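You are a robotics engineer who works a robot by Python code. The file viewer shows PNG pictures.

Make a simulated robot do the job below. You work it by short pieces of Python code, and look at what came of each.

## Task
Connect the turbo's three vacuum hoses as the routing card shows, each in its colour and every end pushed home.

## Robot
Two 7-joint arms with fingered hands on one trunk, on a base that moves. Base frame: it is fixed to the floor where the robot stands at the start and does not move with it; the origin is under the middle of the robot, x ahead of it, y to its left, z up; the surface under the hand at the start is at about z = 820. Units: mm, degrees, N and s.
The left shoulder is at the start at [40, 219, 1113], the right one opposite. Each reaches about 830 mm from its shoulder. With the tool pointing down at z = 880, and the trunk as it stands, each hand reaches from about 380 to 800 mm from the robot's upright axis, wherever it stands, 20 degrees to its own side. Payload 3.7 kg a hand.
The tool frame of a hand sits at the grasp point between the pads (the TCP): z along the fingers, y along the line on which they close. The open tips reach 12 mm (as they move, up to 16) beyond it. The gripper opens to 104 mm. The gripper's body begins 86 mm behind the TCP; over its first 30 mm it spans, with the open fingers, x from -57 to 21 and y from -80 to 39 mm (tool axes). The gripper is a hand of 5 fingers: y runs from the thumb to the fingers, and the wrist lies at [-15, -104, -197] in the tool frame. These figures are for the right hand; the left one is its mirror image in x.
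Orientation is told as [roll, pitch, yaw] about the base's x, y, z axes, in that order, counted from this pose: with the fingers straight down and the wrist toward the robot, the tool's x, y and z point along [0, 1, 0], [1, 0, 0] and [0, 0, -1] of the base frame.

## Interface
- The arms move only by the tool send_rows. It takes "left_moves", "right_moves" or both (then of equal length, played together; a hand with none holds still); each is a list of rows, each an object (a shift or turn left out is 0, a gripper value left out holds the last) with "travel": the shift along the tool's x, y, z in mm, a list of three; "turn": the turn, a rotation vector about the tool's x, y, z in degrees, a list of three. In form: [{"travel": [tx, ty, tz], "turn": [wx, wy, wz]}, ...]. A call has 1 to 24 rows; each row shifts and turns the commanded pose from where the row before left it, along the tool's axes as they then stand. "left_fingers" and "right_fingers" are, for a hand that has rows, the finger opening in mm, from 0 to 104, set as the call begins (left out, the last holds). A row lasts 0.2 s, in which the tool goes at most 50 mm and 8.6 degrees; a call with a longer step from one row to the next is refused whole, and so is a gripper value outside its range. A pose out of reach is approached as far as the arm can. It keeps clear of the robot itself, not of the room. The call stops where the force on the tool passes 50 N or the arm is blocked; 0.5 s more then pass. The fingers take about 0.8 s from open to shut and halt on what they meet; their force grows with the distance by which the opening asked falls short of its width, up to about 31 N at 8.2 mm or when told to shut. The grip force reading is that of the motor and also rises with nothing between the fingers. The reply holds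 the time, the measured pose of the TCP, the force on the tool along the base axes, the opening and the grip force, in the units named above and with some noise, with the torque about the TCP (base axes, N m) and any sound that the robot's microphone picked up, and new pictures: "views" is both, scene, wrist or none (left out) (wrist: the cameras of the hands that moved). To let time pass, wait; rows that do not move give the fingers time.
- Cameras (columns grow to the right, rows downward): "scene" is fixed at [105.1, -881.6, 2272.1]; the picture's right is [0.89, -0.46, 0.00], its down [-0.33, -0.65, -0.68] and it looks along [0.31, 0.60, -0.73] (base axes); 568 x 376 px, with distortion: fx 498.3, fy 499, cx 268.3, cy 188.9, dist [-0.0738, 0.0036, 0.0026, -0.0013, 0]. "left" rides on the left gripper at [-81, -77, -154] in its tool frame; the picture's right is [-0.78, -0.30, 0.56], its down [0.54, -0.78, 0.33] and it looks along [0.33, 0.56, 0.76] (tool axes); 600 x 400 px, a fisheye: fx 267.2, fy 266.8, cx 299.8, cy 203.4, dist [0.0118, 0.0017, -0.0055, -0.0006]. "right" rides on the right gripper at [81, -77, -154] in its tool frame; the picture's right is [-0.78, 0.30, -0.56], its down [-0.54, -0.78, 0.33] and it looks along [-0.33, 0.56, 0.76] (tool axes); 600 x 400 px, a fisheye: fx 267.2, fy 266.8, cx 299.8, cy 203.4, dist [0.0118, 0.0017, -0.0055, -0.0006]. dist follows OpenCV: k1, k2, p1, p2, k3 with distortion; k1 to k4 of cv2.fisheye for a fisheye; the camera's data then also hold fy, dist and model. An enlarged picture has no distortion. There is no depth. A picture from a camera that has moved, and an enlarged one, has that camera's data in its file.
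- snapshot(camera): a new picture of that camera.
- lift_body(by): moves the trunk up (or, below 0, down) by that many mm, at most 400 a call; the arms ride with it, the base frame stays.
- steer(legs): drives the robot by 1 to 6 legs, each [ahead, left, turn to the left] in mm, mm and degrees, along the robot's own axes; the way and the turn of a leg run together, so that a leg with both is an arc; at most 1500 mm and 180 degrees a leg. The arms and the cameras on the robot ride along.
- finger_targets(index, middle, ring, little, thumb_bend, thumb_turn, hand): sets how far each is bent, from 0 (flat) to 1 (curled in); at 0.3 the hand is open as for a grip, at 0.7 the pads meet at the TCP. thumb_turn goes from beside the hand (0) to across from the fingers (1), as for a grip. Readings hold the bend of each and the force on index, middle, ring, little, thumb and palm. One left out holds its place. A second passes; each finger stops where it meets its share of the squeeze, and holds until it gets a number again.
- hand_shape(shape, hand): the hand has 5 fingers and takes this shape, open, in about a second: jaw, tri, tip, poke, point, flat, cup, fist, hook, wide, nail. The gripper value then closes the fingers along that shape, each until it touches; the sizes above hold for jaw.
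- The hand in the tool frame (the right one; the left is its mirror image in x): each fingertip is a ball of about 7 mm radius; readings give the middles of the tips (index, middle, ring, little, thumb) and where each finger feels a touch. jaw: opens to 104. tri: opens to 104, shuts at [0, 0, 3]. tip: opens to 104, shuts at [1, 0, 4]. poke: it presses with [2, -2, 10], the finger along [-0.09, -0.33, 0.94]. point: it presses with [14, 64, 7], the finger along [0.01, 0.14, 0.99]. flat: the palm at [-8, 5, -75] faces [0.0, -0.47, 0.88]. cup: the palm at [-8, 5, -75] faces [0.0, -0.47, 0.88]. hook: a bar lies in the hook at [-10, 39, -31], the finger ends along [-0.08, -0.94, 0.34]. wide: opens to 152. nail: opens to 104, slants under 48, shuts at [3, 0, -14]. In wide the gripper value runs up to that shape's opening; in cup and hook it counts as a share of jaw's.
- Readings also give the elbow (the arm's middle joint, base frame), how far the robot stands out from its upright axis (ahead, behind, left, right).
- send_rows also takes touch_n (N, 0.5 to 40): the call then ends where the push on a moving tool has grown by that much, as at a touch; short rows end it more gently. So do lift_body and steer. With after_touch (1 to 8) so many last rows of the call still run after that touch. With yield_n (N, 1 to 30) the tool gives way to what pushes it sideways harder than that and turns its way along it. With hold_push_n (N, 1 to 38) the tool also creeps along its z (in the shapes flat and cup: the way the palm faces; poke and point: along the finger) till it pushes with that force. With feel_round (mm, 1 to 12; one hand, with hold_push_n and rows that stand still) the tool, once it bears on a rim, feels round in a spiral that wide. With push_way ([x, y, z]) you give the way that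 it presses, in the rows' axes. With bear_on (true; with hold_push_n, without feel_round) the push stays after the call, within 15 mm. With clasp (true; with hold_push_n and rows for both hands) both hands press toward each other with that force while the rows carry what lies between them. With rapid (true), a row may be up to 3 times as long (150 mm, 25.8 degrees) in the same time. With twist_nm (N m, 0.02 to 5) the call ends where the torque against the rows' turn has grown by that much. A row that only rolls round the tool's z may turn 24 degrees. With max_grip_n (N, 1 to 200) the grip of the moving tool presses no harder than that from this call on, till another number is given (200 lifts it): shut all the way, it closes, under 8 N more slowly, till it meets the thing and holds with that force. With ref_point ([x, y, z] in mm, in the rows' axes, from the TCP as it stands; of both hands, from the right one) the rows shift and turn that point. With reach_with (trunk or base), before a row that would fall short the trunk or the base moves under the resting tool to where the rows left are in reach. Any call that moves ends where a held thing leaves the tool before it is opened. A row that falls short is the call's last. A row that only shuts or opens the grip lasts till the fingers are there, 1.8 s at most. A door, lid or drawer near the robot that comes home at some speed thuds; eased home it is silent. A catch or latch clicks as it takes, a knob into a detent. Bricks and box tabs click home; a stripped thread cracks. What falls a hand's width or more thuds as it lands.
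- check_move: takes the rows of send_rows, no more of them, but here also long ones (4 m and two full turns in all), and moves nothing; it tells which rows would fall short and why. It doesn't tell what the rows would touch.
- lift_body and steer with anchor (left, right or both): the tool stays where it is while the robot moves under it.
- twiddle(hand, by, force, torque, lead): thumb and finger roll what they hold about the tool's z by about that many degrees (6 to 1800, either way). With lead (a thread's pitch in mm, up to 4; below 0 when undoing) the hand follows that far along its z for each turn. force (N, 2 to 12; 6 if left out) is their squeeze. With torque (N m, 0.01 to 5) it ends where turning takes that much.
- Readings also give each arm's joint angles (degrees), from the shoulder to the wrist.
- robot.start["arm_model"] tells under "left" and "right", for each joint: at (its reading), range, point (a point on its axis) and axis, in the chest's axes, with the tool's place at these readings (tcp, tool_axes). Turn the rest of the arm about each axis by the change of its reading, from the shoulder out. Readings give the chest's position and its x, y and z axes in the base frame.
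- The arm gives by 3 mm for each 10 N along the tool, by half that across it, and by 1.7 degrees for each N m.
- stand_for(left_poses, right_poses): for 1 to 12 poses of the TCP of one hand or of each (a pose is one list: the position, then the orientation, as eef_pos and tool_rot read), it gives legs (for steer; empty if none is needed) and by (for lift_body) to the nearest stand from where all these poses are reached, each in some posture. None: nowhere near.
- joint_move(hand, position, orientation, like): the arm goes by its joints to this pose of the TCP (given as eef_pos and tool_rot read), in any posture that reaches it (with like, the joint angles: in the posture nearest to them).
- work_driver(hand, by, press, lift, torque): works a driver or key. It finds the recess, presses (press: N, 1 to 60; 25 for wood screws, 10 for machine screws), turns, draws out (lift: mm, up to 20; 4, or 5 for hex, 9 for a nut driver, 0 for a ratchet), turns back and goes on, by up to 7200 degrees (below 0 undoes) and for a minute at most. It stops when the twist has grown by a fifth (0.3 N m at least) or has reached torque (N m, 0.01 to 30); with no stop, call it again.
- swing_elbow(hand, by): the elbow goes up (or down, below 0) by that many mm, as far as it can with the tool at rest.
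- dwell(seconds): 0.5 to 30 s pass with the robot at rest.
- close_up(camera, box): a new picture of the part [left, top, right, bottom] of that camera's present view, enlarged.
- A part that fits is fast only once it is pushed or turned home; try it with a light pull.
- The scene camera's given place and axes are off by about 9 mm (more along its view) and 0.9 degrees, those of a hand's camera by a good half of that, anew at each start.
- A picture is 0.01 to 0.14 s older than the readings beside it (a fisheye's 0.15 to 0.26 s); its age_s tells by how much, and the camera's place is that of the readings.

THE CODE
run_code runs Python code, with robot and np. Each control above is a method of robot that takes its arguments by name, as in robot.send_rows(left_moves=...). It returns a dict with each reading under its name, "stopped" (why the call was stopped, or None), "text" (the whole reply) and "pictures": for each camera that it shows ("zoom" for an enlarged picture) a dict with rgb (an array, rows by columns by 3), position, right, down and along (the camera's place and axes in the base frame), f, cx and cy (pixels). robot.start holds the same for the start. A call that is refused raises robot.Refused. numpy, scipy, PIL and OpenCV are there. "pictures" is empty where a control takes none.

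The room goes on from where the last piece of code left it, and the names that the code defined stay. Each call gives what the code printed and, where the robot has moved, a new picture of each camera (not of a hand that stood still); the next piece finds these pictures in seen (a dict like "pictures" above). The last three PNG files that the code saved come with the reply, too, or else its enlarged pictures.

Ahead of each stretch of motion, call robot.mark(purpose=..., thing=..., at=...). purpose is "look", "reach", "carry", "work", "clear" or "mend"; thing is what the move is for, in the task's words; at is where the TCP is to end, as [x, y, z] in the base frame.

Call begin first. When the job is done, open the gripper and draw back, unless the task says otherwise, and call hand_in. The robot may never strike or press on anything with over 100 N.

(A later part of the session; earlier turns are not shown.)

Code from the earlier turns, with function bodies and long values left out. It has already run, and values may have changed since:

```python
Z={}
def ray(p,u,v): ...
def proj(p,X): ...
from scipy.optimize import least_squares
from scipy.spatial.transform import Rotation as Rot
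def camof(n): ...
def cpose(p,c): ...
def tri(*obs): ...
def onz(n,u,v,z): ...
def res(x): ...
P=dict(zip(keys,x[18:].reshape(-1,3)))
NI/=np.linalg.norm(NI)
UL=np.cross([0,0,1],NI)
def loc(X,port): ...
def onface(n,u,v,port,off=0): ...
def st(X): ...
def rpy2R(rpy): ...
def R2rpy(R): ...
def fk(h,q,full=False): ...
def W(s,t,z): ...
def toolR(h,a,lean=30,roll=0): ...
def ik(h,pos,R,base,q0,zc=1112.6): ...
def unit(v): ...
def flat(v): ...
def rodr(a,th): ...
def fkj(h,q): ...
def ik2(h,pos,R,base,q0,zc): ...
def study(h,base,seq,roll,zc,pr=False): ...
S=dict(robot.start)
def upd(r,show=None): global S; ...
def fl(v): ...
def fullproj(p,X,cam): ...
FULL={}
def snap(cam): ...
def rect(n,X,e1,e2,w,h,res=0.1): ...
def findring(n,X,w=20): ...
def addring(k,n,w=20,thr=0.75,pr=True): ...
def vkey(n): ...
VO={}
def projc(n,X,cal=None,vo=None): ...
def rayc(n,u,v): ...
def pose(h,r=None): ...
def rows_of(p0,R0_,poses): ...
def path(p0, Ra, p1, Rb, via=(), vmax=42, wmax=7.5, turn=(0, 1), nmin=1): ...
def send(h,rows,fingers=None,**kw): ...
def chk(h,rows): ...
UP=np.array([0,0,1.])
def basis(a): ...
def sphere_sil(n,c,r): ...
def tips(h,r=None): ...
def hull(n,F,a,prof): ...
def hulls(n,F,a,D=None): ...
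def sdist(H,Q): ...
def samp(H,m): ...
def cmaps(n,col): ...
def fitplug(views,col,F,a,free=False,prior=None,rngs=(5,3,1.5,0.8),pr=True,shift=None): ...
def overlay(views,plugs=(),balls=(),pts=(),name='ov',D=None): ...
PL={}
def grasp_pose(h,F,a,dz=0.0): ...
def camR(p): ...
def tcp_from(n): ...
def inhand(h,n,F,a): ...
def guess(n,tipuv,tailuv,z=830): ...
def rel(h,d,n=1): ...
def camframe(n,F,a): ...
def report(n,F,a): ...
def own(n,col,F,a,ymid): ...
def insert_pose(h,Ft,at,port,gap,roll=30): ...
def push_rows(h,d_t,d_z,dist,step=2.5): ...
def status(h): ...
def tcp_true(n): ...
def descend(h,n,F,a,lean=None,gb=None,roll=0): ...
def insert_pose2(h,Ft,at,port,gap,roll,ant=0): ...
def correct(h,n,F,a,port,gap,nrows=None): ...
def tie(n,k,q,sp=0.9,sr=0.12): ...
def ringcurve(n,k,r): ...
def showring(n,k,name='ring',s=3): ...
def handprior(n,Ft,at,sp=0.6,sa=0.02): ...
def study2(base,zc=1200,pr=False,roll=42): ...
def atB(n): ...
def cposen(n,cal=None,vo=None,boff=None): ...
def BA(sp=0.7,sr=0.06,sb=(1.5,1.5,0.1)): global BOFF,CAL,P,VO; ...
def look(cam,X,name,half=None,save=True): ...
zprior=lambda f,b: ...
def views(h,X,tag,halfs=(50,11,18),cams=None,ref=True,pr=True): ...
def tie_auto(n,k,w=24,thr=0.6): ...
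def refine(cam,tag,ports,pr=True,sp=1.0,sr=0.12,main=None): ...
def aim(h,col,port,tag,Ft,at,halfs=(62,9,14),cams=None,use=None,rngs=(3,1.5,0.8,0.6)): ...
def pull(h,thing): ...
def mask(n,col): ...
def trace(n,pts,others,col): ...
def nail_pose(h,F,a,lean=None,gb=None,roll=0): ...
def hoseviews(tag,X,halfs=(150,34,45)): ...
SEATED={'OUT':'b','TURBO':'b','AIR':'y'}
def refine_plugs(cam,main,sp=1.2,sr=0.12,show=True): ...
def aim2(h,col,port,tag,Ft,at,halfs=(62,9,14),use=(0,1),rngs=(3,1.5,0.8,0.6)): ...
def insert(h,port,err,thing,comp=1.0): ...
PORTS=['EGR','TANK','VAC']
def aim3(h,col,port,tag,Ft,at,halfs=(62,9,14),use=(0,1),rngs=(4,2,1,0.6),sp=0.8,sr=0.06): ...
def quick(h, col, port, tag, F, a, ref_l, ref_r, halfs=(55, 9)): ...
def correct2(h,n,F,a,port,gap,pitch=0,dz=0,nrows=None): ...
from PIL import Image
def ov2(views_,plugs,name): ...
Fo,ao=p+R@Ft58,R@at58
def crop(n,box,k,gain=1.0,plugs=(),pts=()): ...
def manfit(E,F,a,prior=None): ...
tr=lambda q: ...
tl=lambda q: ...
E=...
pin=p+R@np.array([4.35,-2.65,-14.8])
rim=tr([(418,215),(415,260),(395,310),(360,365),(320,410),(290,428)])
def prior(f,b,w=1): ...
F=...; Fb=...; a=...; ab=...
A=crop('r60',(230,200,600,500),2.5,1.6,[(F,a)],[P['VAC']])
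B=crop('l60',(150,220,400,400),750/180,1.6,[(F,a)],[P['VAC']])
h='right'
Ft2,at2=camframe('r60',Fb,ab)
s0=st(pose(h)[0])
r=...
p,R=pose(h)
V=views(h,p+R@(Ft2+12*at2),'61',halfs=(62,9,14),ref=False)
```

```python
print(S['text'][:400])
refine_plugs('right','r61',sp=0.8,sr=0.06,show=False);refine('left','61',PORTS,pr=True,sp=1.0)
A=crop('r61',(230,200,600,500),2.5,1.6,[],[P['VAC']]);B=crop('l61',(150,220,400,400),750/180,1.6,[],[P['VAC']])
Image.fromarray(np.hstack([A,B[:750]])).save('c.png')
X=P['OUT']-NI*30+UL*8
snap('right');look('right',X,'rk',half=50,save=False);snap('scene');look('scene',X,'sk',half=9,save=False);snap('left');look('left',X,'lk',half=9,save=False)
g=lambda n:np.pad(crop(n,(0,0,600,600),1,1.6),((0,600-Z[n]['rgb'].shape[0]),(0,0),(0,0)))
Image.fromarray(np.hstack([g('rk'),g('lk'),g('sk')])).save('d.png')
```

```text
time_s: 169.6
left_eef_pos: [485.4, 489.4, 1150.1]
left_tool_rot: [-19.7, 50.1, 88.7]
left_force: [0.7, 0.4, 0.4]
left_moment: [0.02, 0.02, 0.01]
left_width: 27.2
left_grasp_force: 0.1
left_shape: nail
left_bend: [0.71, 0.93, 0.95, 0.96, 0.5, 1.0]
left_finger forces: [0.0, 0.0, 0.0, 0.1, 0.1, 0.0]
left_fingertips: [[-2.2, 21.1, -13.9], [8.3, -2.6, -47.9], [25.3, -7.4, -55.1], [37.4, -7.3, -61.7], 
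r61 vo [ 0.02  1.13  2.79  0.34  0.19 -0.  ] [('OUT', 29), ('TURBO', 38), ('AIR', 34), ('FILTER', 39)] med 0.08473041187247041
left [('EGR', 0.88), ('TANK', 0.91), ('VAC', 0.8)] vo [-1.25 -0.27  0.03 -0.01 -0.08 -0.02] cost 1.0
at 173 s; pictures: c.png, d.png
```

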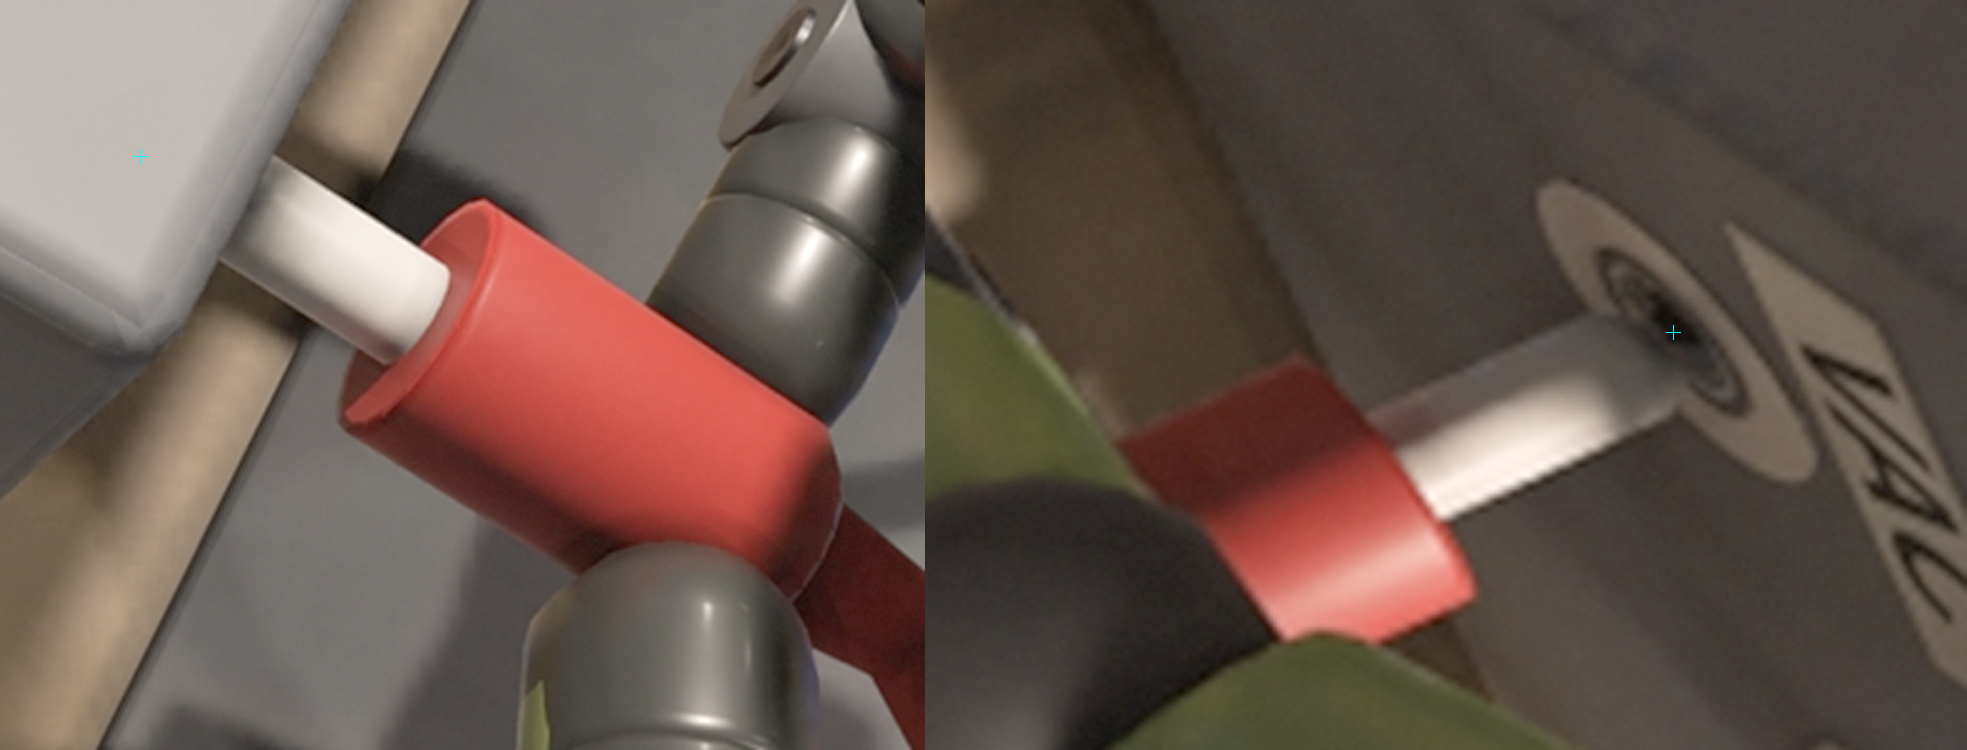

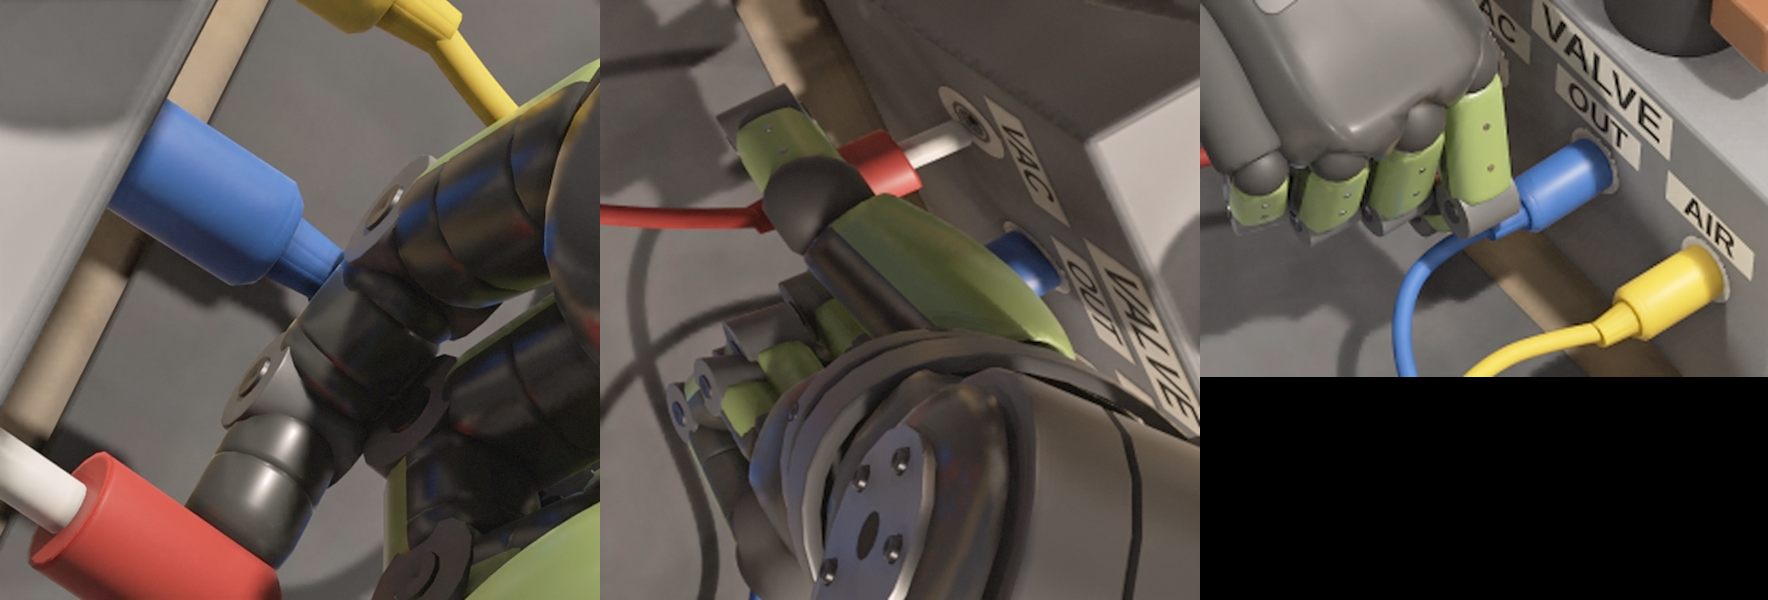

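```python
E=[('r61',1,tr([(275,157),(360,210),(440,260),(222,260),(300,310),(380,360)])),
('r61',0,tr([(490,201),(650,302),(828,423),(470,202),(422,243),(357,348),(339,410),(350,436),(470,510),(575,575),(840,480),(828,555)])),
('l61',1,tl([(1375,408),(1480,360),(1585,315),(1625,316),(1688,385),(1675,412),(1560,468),(1455,517)])),
('l61',0,tl([(1125,440),(1210,400),(1300,357),(1455,535),(1476,590),(1375,642)]))]
rim=tr([(495,220),(490,270),(470,315),(435,365),(395,405),(365,422)])
def prior(f,b,n='r61'):
    H=hull(n,f,b,[(0,7.15),(0.001,7.15)]);sc=np.linalg.norm(projc(n,f+basis(unit(f-cposen(n)[0]))[0])-projc(n,f))
    return sdist(H,rim)/sc/0.15
p,R=tcp_true('r61')
F,a=manfit(E,p+R@Ft2,R@at2,prior);print('   ',st(F+16*a)-st(P['VAC']));Ft3,at3=report('r61',F,a)
overlay(['r61','rk','lk'],[(F,a)],pts=[P['VAC']])
Image.fromarray(FULL['left']['rgb']).resize((1500,1000)).save('q.png')
```

```text
face [767.3  35.2 870.2] tip [783.2  35.5 872.2] yaw 1.2 pitch 7.1 rms 0.2382345008188563
    [-1.4 -0.4  0.5]
   in tool: face [ 24.36  -3.04 -15.35] axis [1.   0.02 0.04] lean 2.1 tip [ 40.34  -2.77 -14.76]
at 173 s; pictures: ov.png, q.png
```

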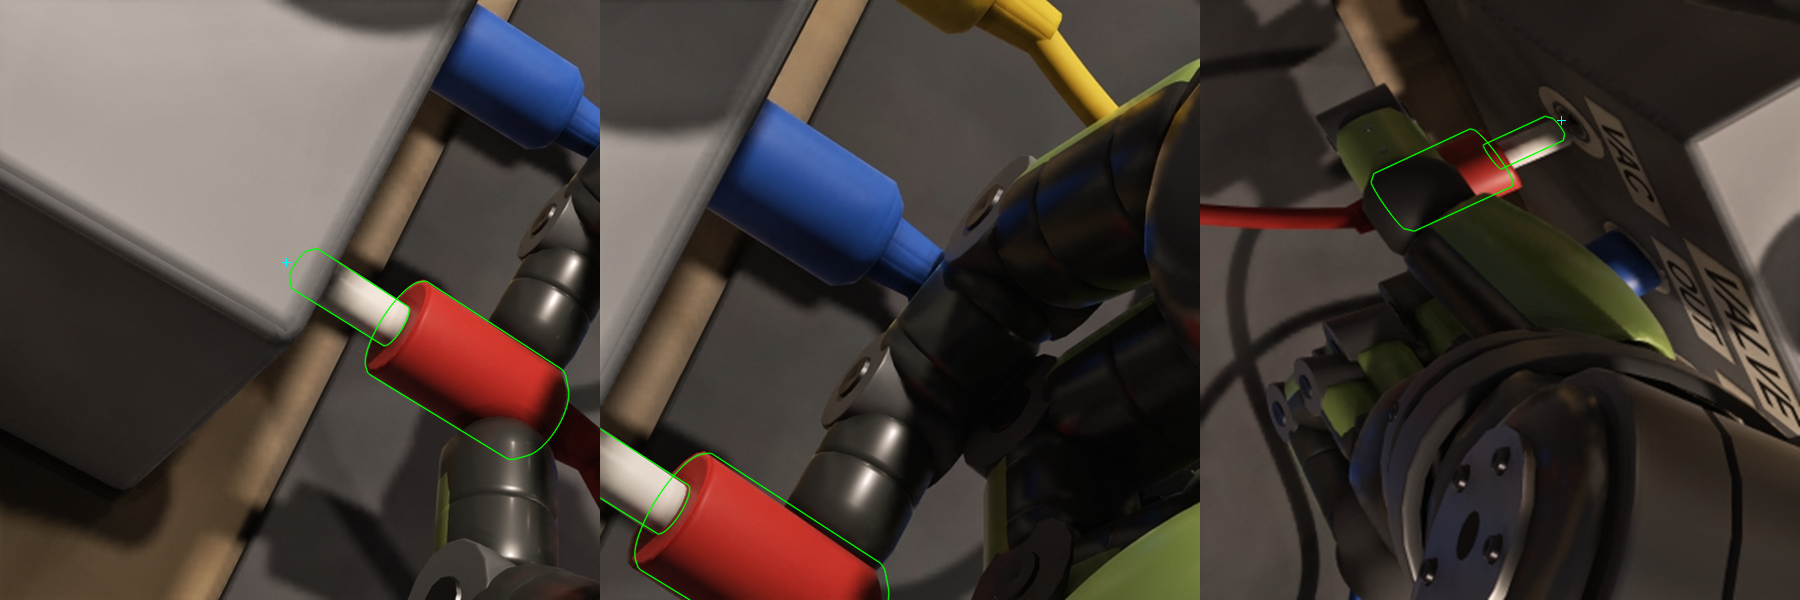

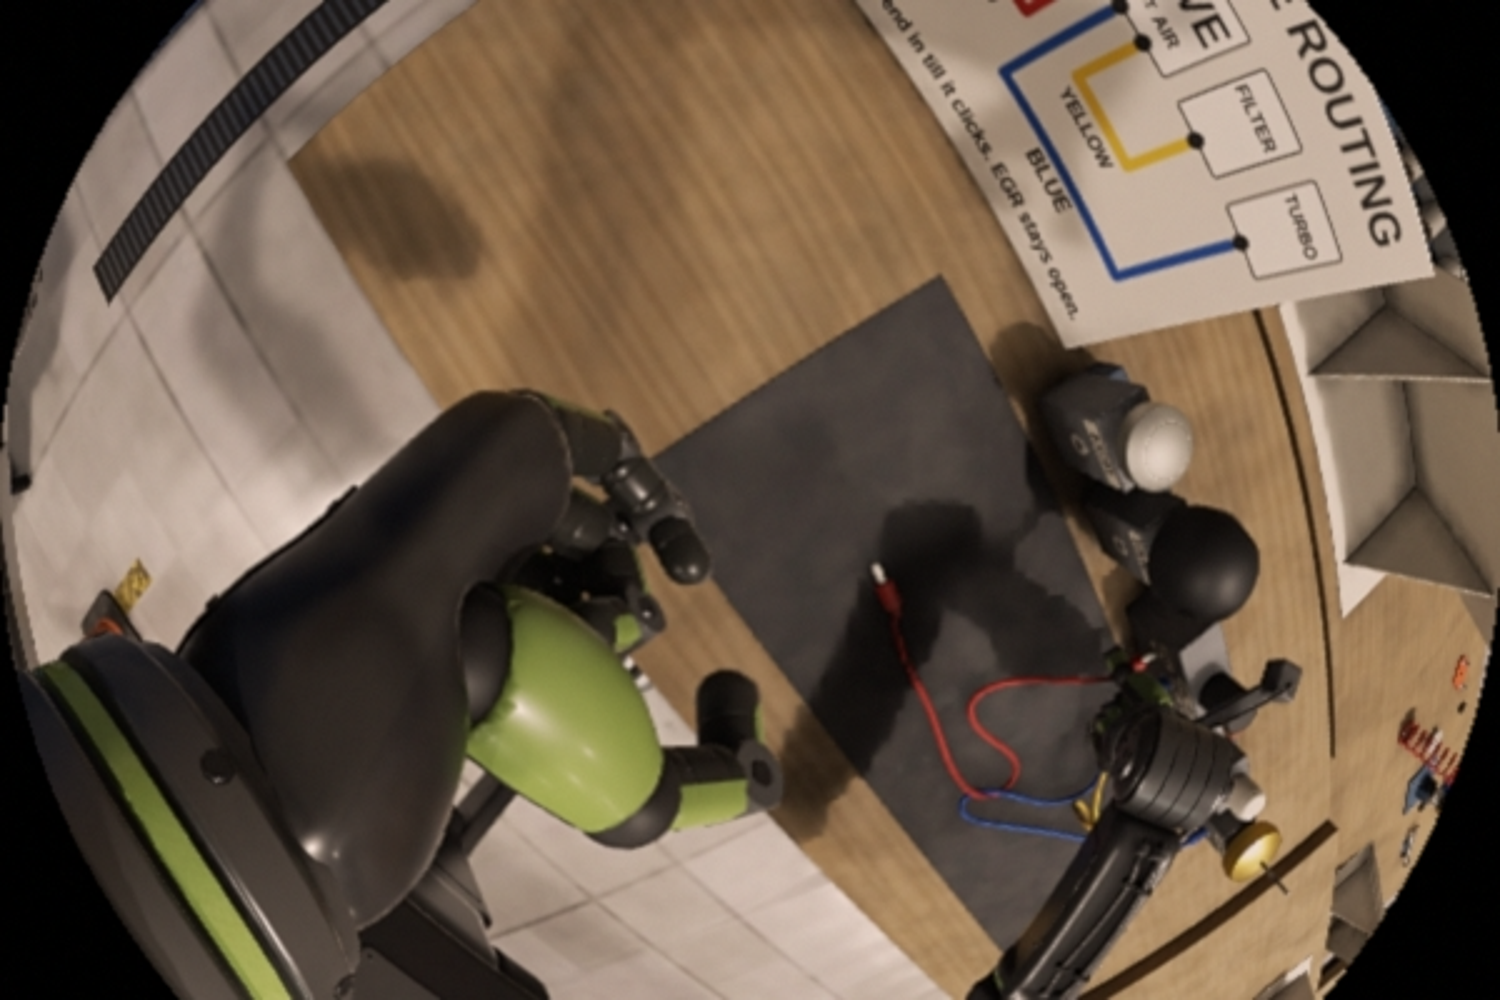

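```python
p,R=tcp_true('r61');tip=F+16*a
print('roll now',np.degrees(np.arcsin(-R[2,1])),'lean',np.degrees(np.arcsin(R[:,2]@NI)))
def about(p,R,c,rv,d):
    Q=Rot.from_rotvec(np.radians(rv)).as_matrix();return (c+Q@(p-c)+d,Q@R)
ps=[about(p,R,tip,NI*k,NI*d+UL*e) for k,d,e in [(-2.5,0.1,0.5),(-5,0.4,0.8),(-5,2.0,0.8),(-5,3.5,0.8),(-5,4.7,0.8)]]
rows=rows_of(p,R,ps)
ex=rows_of(p,R,ps+[(ps[-1][0]+NI*25+UP*4.5,ps[-1][1])])
print(robot.check_move(right_moves=ex)['text'][:300])
```

```text
roll now 4.835642347357512 lean 9.104111192996331
every row is in reach
right fingertips at the last pose, as now bent (base frame): [[766.0, 141.0, 869.0], [745.0, 149.0, 913.0], [728.0, 147.0, 917.0], [715.0, 147.0, 921.0], [761.0, 165.0, 872.0]]
at 173 s; pictures: scene
```

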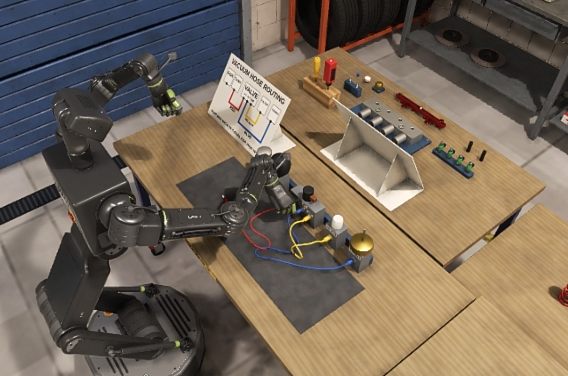

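```python
robot.mark(purpose='work',thing='red hose end into VALVE VAC',at=fl(pose(h)[0]+NI*18+UP*4.5))
s0=st(pose(h)[0])
r=send(h,rows,touch_n=5.5);status(h);print('went',st(pose(h)[0])-s0)
if not r['stopped'] and st(r[h+'_force'])[0]>-3:
    r=send(h,rel(h,NI*3.0+UL*0.6+UP*4.3,3),touch_n=7);status(h);print('went',st(pose(h)[0])-s0)
p,R=pose(h);V=views(h,p+R@(Ft3+12*at3),'62',halfs=(62,9,14),ref=False)
A=crop('r62',(230,200,600,500),2.5,1.6,[],[P['VAC']]);B=crop('l62',(150,220,400,400),750/180,1.6,[],[P['VAC']])
Image.fromarray(np.hstack([A,B[:750]])).save('c.png');overlay(V,[],pts=[P['VAC']])
```

```text
t 174.2 stopped None | pos [737.2 147.3 853.1] st [751.   33.9 853.1] rot [9.0, 0.4, -78.6] F [-0.7, 0.0, -1.0] w 7.0 g 11.7 ff [13.2, 0.1, 0.0, 0.1, 13.9, 0.1] q [69.1, 13.3, -78.5, 53.8, 35.7, -98.8, 128.9] el [ 459.5  -35.1 1088.5]
F st [-0.7  0.1 -1. ] M [-0.02, -0.02, 0.04] [2.3, 10.1, -13.2] [3.2, -13.6, -15.8] [[2.6, 6.1, -13.4], None, None, None, [2.8, -9.6, -14.7]] []
went [ 4.2 -2.3  1.6]
t 175.3 stopped None | pos [740.5 146.4 854.1] st [754.1  32.5 854.1] rot [9.0, 0.4, -78.8] F [-4.5, -0.9, -1.1] w 6.5 g 26.3 ff [21.8, 0.0, 0.0, 0.0, 21.7, 0.0] q [69.5, 12.9, -78.3, 52.8, 35.7, -98.8, 128.3] el [ 462.   -35.4 1093.1]
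F st [-4.6 -0.2 -1.1] M [-0.01, -0.03, -0.04] [2.3, 10.1, -13.2] [2.0, -13.6, -15.4] [[3.1, 5.4, -12.7], None, None, None, [1.9, -9.0, -14.7]] []
went [ 7.3 -3.7  2.6]
at 175 s; pictures: scene, right, c.png, ov.png
```

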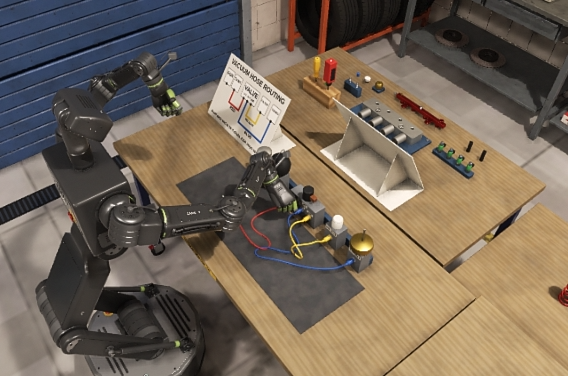

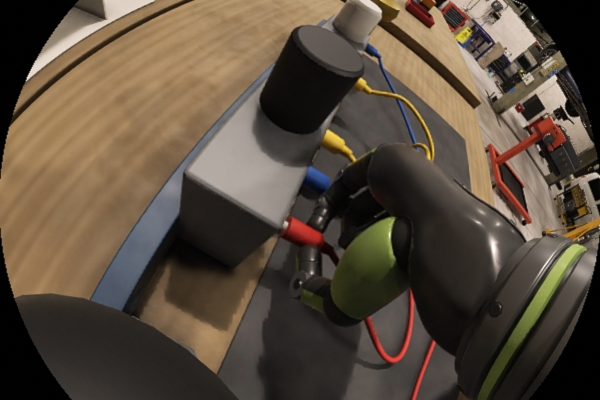

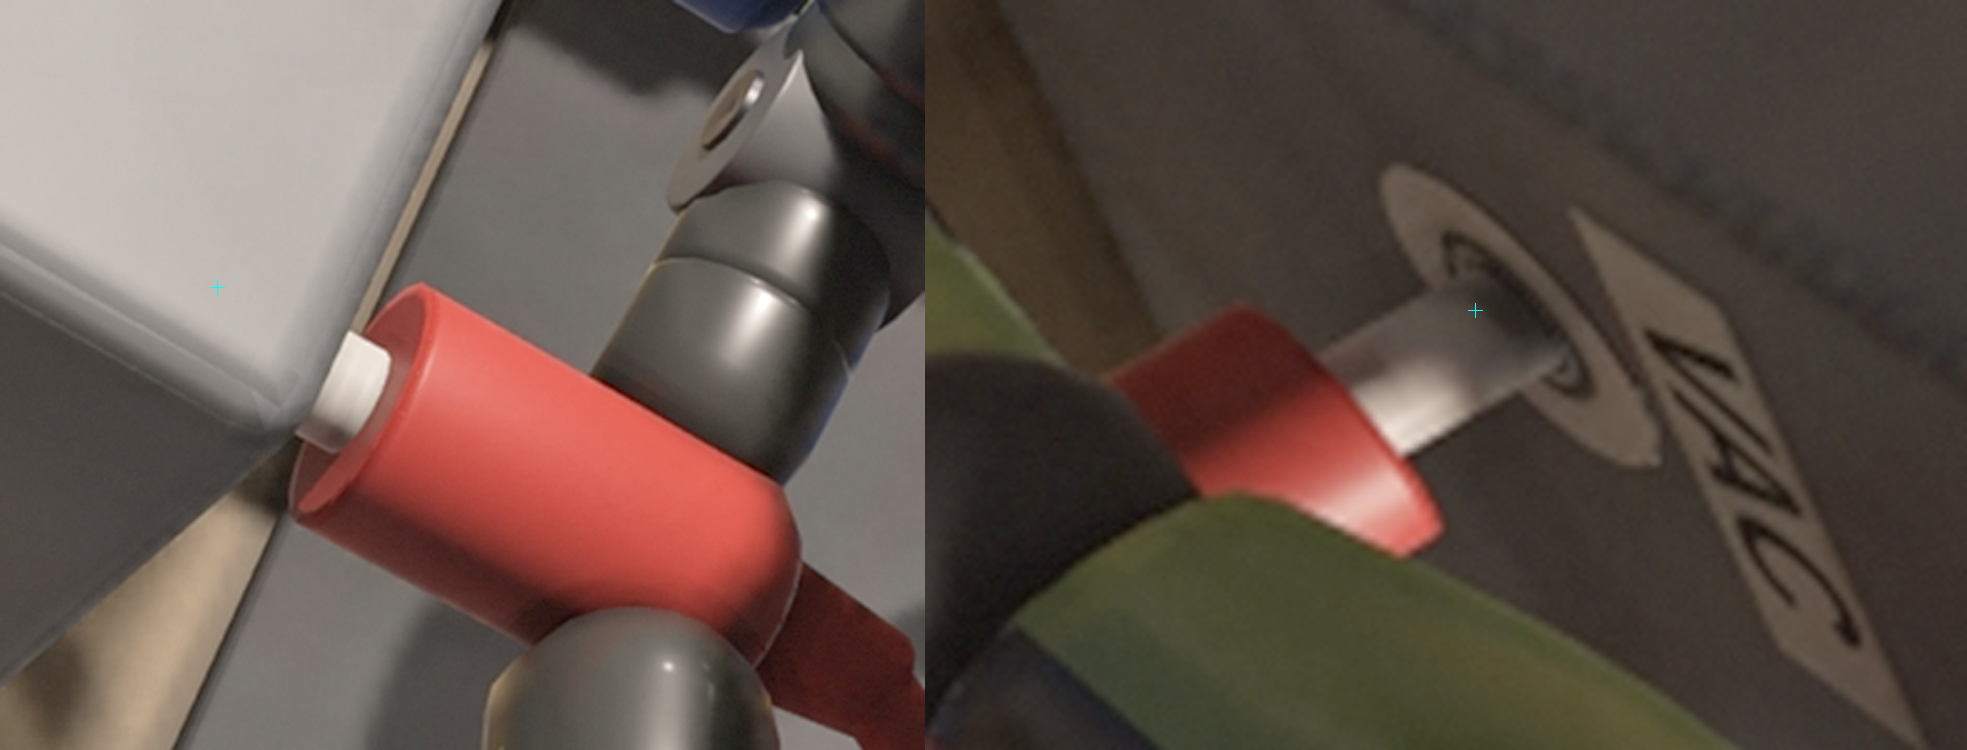

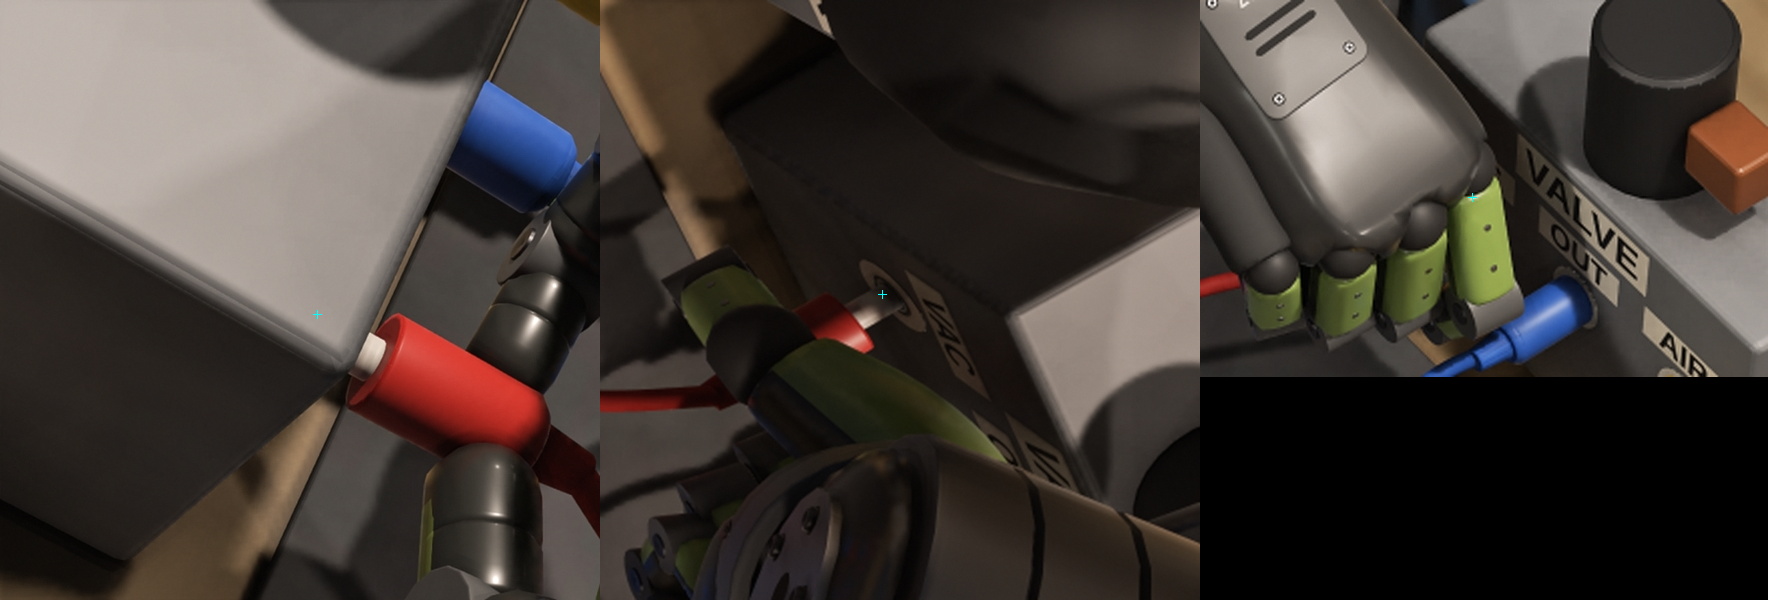

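```python
refine_plugs('right','r62',sp=0.8,sr=0.06,show=False)
VO[vkey('l62')]=VO[vkey('l61')].copy() if vkey('l62') not in VO else VO[vkey('l62')]
E=[('r62',1,tr([(355,331),(380,344),(300,437),(320,447)])),
('r62',0,tr([(425,285),(592,375),(782,483),(405,290),(368,328),(300,445),(290,495),(298,522),(420,587),(530,645),(801,555),(785,625)])),
('l62',1,tl([(1325,350),(1430,295),(1415,450),(1530,385)])),
('l62',0,tl([(1110,375),(1180,335),(1240,302),(1420,480),(1444,525),(1410,555)]))]
rim=tr([(437,305),(430,355),(412,400),(380,450),(345,490),(310,512)])
def pr2(f,b):
    d=P['VAC']-f;d=d-(d@b)*b
    return np.concatenate([prior(f,b,'r62'),d/0.3])
p,R=tcp_true('r62')
F,a=manfit(E,p+R@Ft3,R@at3,pr2);print('   ',st(F+16*a)-st(P['VAC']));Ft4,at4=report('r62',F,a);print(st(p),st(F-21*a)-st(P['VAC']))
A=crop('r62',(230,200,600,500),2.5,1.6,[(F,a)],[P['VAC']]);B=crop('l62',(150,220,400,400),750/180,1.6,[(F,a)],[P['VAC']])
Image.fromarray(np.hstack([A,B[:750]])).save('c.png')
```

```text
r62 vo [ 1.25  0.11  0.59  0.42  0.17 -0.  ] [('OUT', 25), ('TURBO', 38), ('AIR', 34), ('FILTER', 25)] med 0.09135051629938479
face [773.5  35.3 871.3] tip [789.5  36.4 872.4] yaw 4.2 pitch 4.0 rms 0.23872748097371785
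    [4.9 0.5 0.7]
   in tool: face [ 23.05  -3.07 -13.04] axis [ 1.   -0.03  0.09] lean 5.0 tip [ 38.98  -3.51 -11.64]
[753.   31.3 854.8] [-31.9  -2.2  -1.9]
at 175 s; pictures: c.png
```

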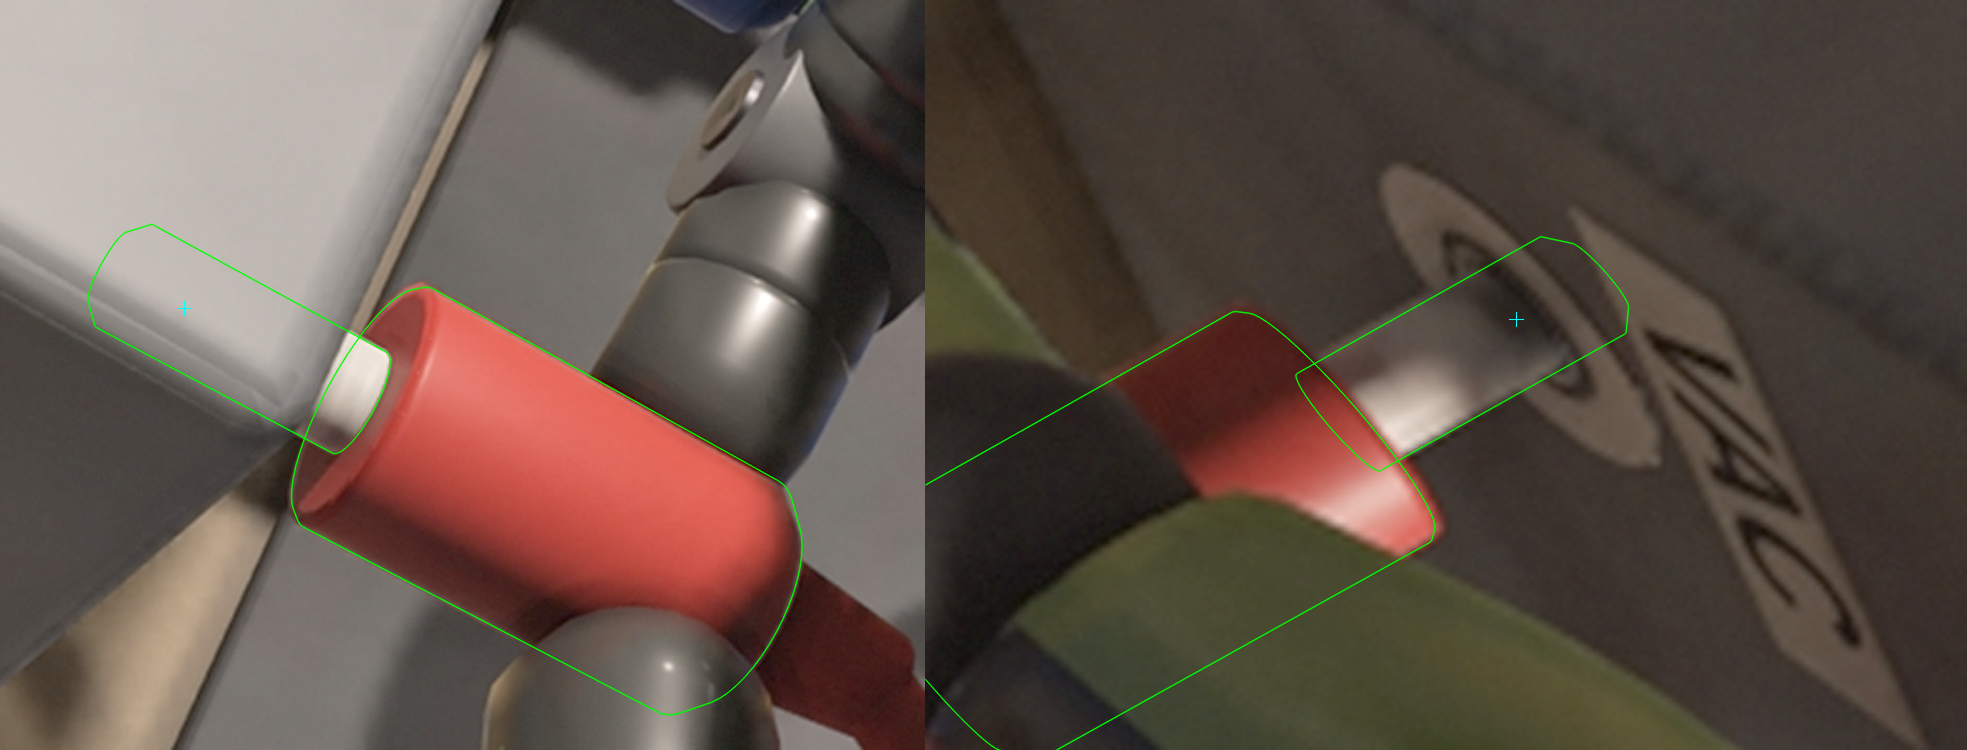

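```python
robot.mark(purpose='work',thing='red hose end into VALVE VAC',at=fl(pose(h)[0]+NI*11+UL*2.2+UP*2))
s0=st(pose(h)[0])
r=send(h,rel(h,NI*3+UL*2.4+UP*2.2,3),touch_n=14);status(h);d=st(pose(h)[0])-s0;print('went',d)
ok='snap' in r['text']
if not ok and not r['stopped']:
    e=np.clip(np.array([2.2,1.9])-d[1:],-2,2)
    r=send(h,rel(h,NI*3+UL*e[0]+UP*e[1],2)+rel(h,NI*14+UL*1.0+UP*0.5,7),touch_n=22,max_grip_n=32);status(h);print('went',st(pose(h)[0])-s0)
p,R=pose(h);V=views(h,P['VAC']-NI*12,'63',halfs=(62,9,14),ref=False)
VO[vkey('l63')]=VO[vkey('l61')].copy()
overlay(V,[(P['VAC'],NI)],pts=[P['VAC']])
```

```text
t 176.2 stopped None | pos [743.4 147.8 857.8] st [757.2  33.4 857.8] rot [8.9, 0.3, -78.8] F [-2.9, -1.4, -1.8] w 6.0 g 25.9 ff [24.9, 0.0, 0.1, 0.1, 23.4, 0.0] q [69.9, 12.2, -78.2, 51.6, 35.7, -98.7, 127.9] el [ 463.6  -27.8 1090.8]
F st [-3.1 -0.9 -1.8] M [0.03, -0.01, -0.08] [2.3, 10.1, -13.2] [1.9, -13.2, -15.0] [[2.6, 5.5, -13.1], None, None, None, [1.8, -8.3, -15.3]] []
went [3.1 0.9 3.7]
t 178.3 stopped None | pos [753.2 152.2 856.9] st [767.6  36.3 856.9] rot [8.7, 0.4, -79.3] F [-19.7, -5.7, 0.3] w 5.9 g 31.3 ff [32.0, 0.1, 0.0, 0.0, 28.4, 0.1] q [70.7, 8.2, -78.0, 43.0, 35.4, -95.7, 125.2] el [ 471.1   -6.7 1096.2]
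F st [-20.3  -2.6   0.3] M [0.09, -0.22, -0.14] [2.3, 10.1, -13.2] [1.5, -11.7, -15.4] [[2.3, 7.9, -12.4], None, None, None, [1.7, -7.6, -16.1]] ['heard: snap']
went [13.5  3.8  2.8]
at 178 s; pictures: scene, right, ov.png
```

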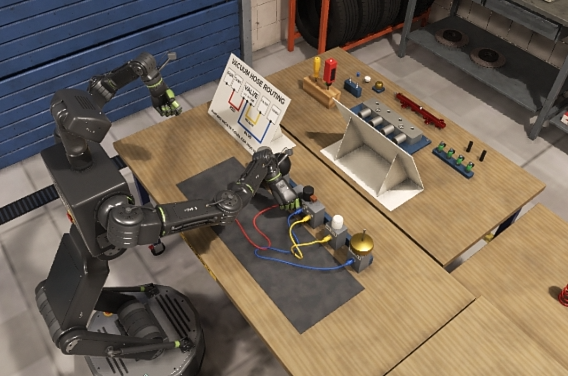

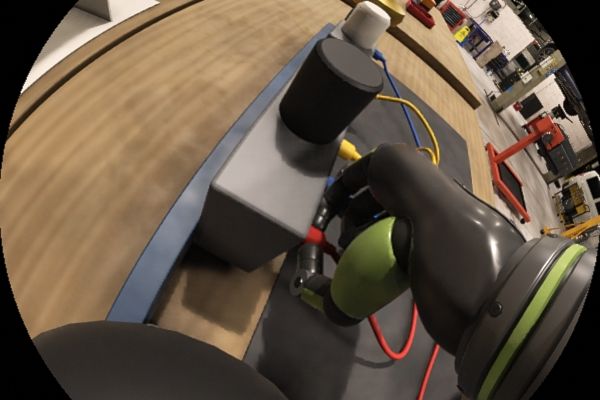

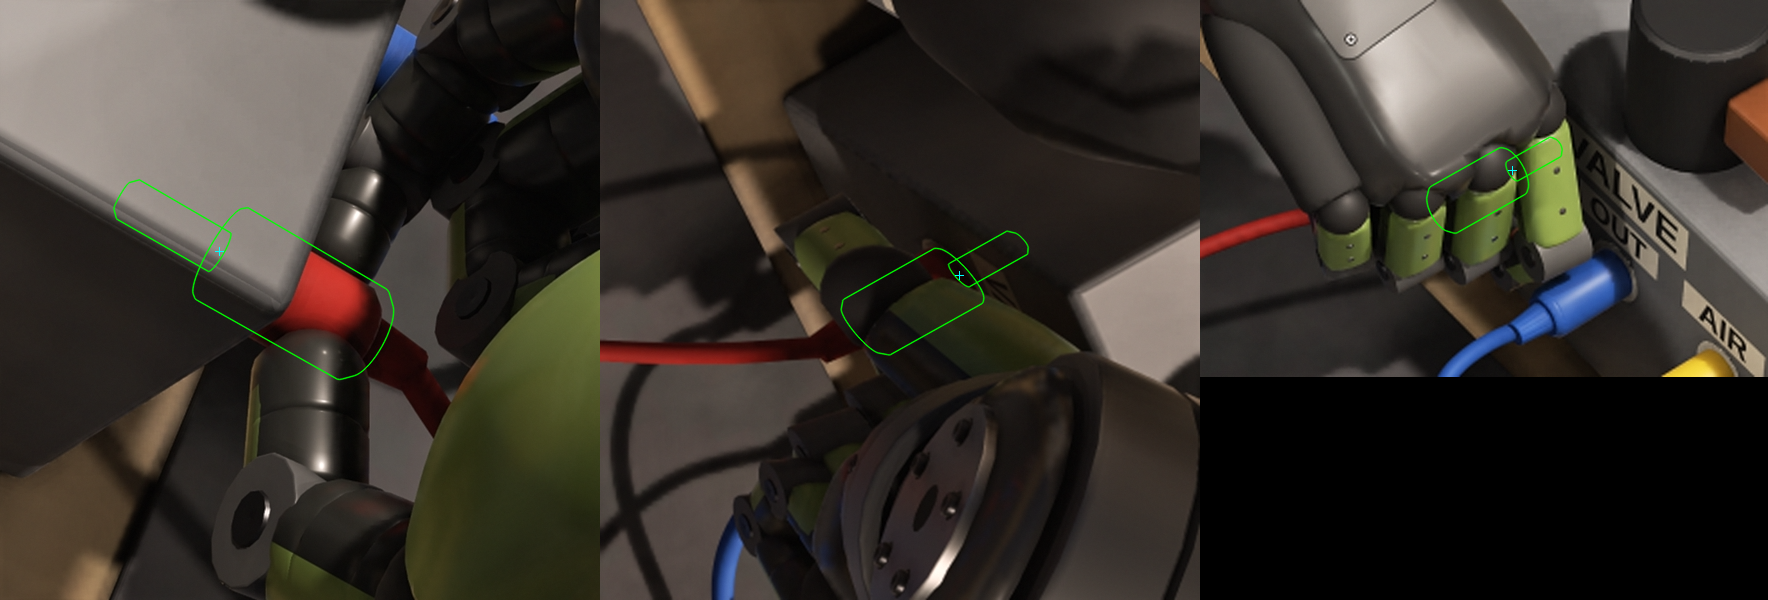

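```python
pull('right','red hose end in VALVE VAC')
SEATED['VAC']='r'
X=W(603,240,832)
snap('left');look('left',X,'l64',half=14,save=False);refine('left','64',PORTS[:2],pr=True,sp=1.0)
snap('scene');look('scene',X,'s64',half=14,save=False)
print(PL.keys(),PL.get('r2'))
overlay(['l64','s64'],[PL['r2']] if 'r2' in PL else [],pts=[X])
```

```text
t 179.4 stopped None | pos [749.7 151.5 856.8] st [764.   36.1 856.8] rot [8.9, 0.5, -78.9] F [3.6, -2.1, -2.4] w 5.7 g 30.7 ff [30.8, 0.0, 0.0, 0.1, 28.0, 0.2] q [70.1, 10.7, -77.7, 48.5, 35.1, -97.6, 126.8] el [ 465.   -19.8 1095.1]
F st [ 3.2 -2.6 -2.4] M [-0.02, 0.11, -0.04] [2.3, 10.1, -13.2] [4.1, -11.7, -15.2] [[4.4, 7.0, -13.0], None, None, None, [3.8, -8.1, -14.3]] []
left [('EGR', 0.88), ('TANK', 0.9)] vo [-0.55 -0.04  0.12 -0.   -0.07 -0.  ] cost 0.4
dict_keys(['b2', 'b1', 'y1', 'y2', 'r1', 'r2']) (array([561.01, 339.67, 831.73]), array([ 0.05,  1.  , -0.  ]))
at 179 s; pictures: scene, ov.png
```

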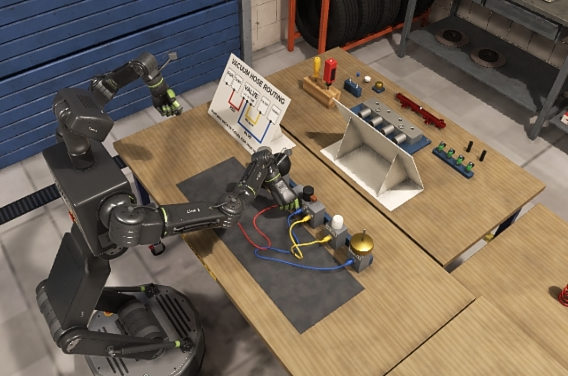

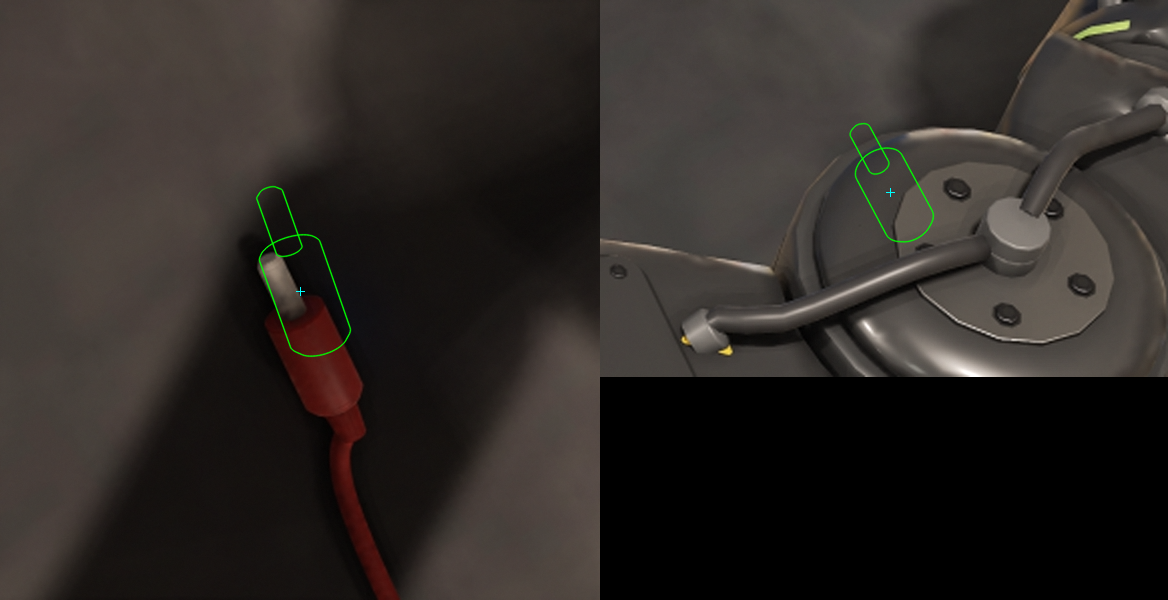

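```python
F2,a2=guess('l64',(270,258),(337,402),831.7)
F2,a2,_=fitplug(['l64'],'r',F2,a2,prior=lambda f,b:[(f[2]-831.7)/0.1,b[2]/0.005],rngs=(4,2,1,0.6))
PL['r2']=(F2,a2);overlay(['l64'],[(F2,a2)])
pg,Rg=nail_pose('right',F2,a2,25,21);print(st(pg))
p0,Ra=pose('right');zt=Ra[:,2]
pA=p0-zt*20
ps=[(p0-zt*6,Ra),(pA,Ra)]+path(pA,Ra,pg+UP*30,Rg,via=[pA-zt*30-NI*15,pg+UP*95+NI*40-UL*50],vmax=32,wmax=8,turn=(0.15,0.9))
rows=rows_of(p0,Ra,ps);print(len(rows));print(robot.check_move(right_moves=rows)['text'][:400])
cam=np.array([81,-77,-154.]);ball=W(809,161,958)
for p,R in ps: print(st(p),'cam',st(p+R@cam),'%.0f'%(np.linalg.norm(p+R@cam-ball)-42),'wrist',st(p+R@np.array([-15,-104,-197])))
print(st(pose('left')[0]),st(S['left_elbow']))
```

```text
face [599.  236.  831.7] tip [600.7 251.7 831.7] yaw 83.9 pitch -0.2 med 0.06 [('l64', 0, 56), ('l64', 1, 49)] 
[597.4 218.7 817.4]
16
every row is in reach
right fingertips at the last pose, as now bent (base frame): [[565.0, 307.0, 861.0], [554.0, 277.0, 898.0], [553.0, 258.0, 897.0], [552.0, 245.0, 896.0], [543.0, 305.0, 864.0]]
[763.1  36.1 862.7] cam [ 816.1  113.9 1028.1] 43 wrist [ 713.6  136.4 1055.9]
[760.9  35.8 876.6] cam [ 813.9  113.7 1041.9] 54 wrist [ 711.4  136.2 1069.8]
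[753.7  38.8 883.9] cam [ 806.7  116.6 1049.3] 60 wrist [ 704.2  139.1 1077.1]
[742.8  47.5 890.1] cam [ 789.5  126.9 1056.6] 64 wrist [ 685.6  143.1 1083.6]
[732.4  57.5 893.7] cam [ 764.8  139.  1062.6] 74 wrist [ 659.2  140.7 1087.6]
[720.6  69.9 896.3] cam [ 738.6  151.4 1067.3] 88 wrist [ 633.1  138.7 1089.9]
[707.7  84.1 897.8] cam [ 711.3  163.8 1070.5] 107 wrist [ 608.   136.8 1090.4]
[694.1  99.8 897.9] cam [ 683.5  175.7 1072.1] 128 wrist [ 584.3  134.9 1089.2]
[680.  116.5 896.7] cam [ 655.9  186.8 1071.9] 151 wrist [ 562.7  132.9 1086. ]
[665.7 133.7 894.1] cam [ 629.   196.6 1069.9] 173 wrist [ 543.5  130.6 1080.9]
[651.6 151.  889.9] cam [ 603.3  204.9 1065.9] 194 wrist [ 527.1  128.  1073.8]
[638.  167.9 884. ] cam [ 579.4  211.4 1059.8] 214 wrist [ 513.9  124.9 1064.6]
[625.1 184.  876.4] cam [ 557.8  215.8 1051.5] 232 wrist [ 504.2  121.3 1053.3]
[613.3 198.8 866.9] cam [ 538.8  217.8 1041. ] 246 wrist [ 498.2  117.1 1039.9]
[602.4 212.5 854.8] cam [ 526.8  228.9 1028.6] 257 wrist [ 488.7  127.2 1027. ]
[597.4 218.7 847.4] cam [ 521.7  235.2 1021.2] 261 wrist [ 483.7  133.5 1019.6]
[ 553.8  408.7 1150.5] [ 378.   701.4 1171. ]
at 179 s; pictures: scene, ov.png
```

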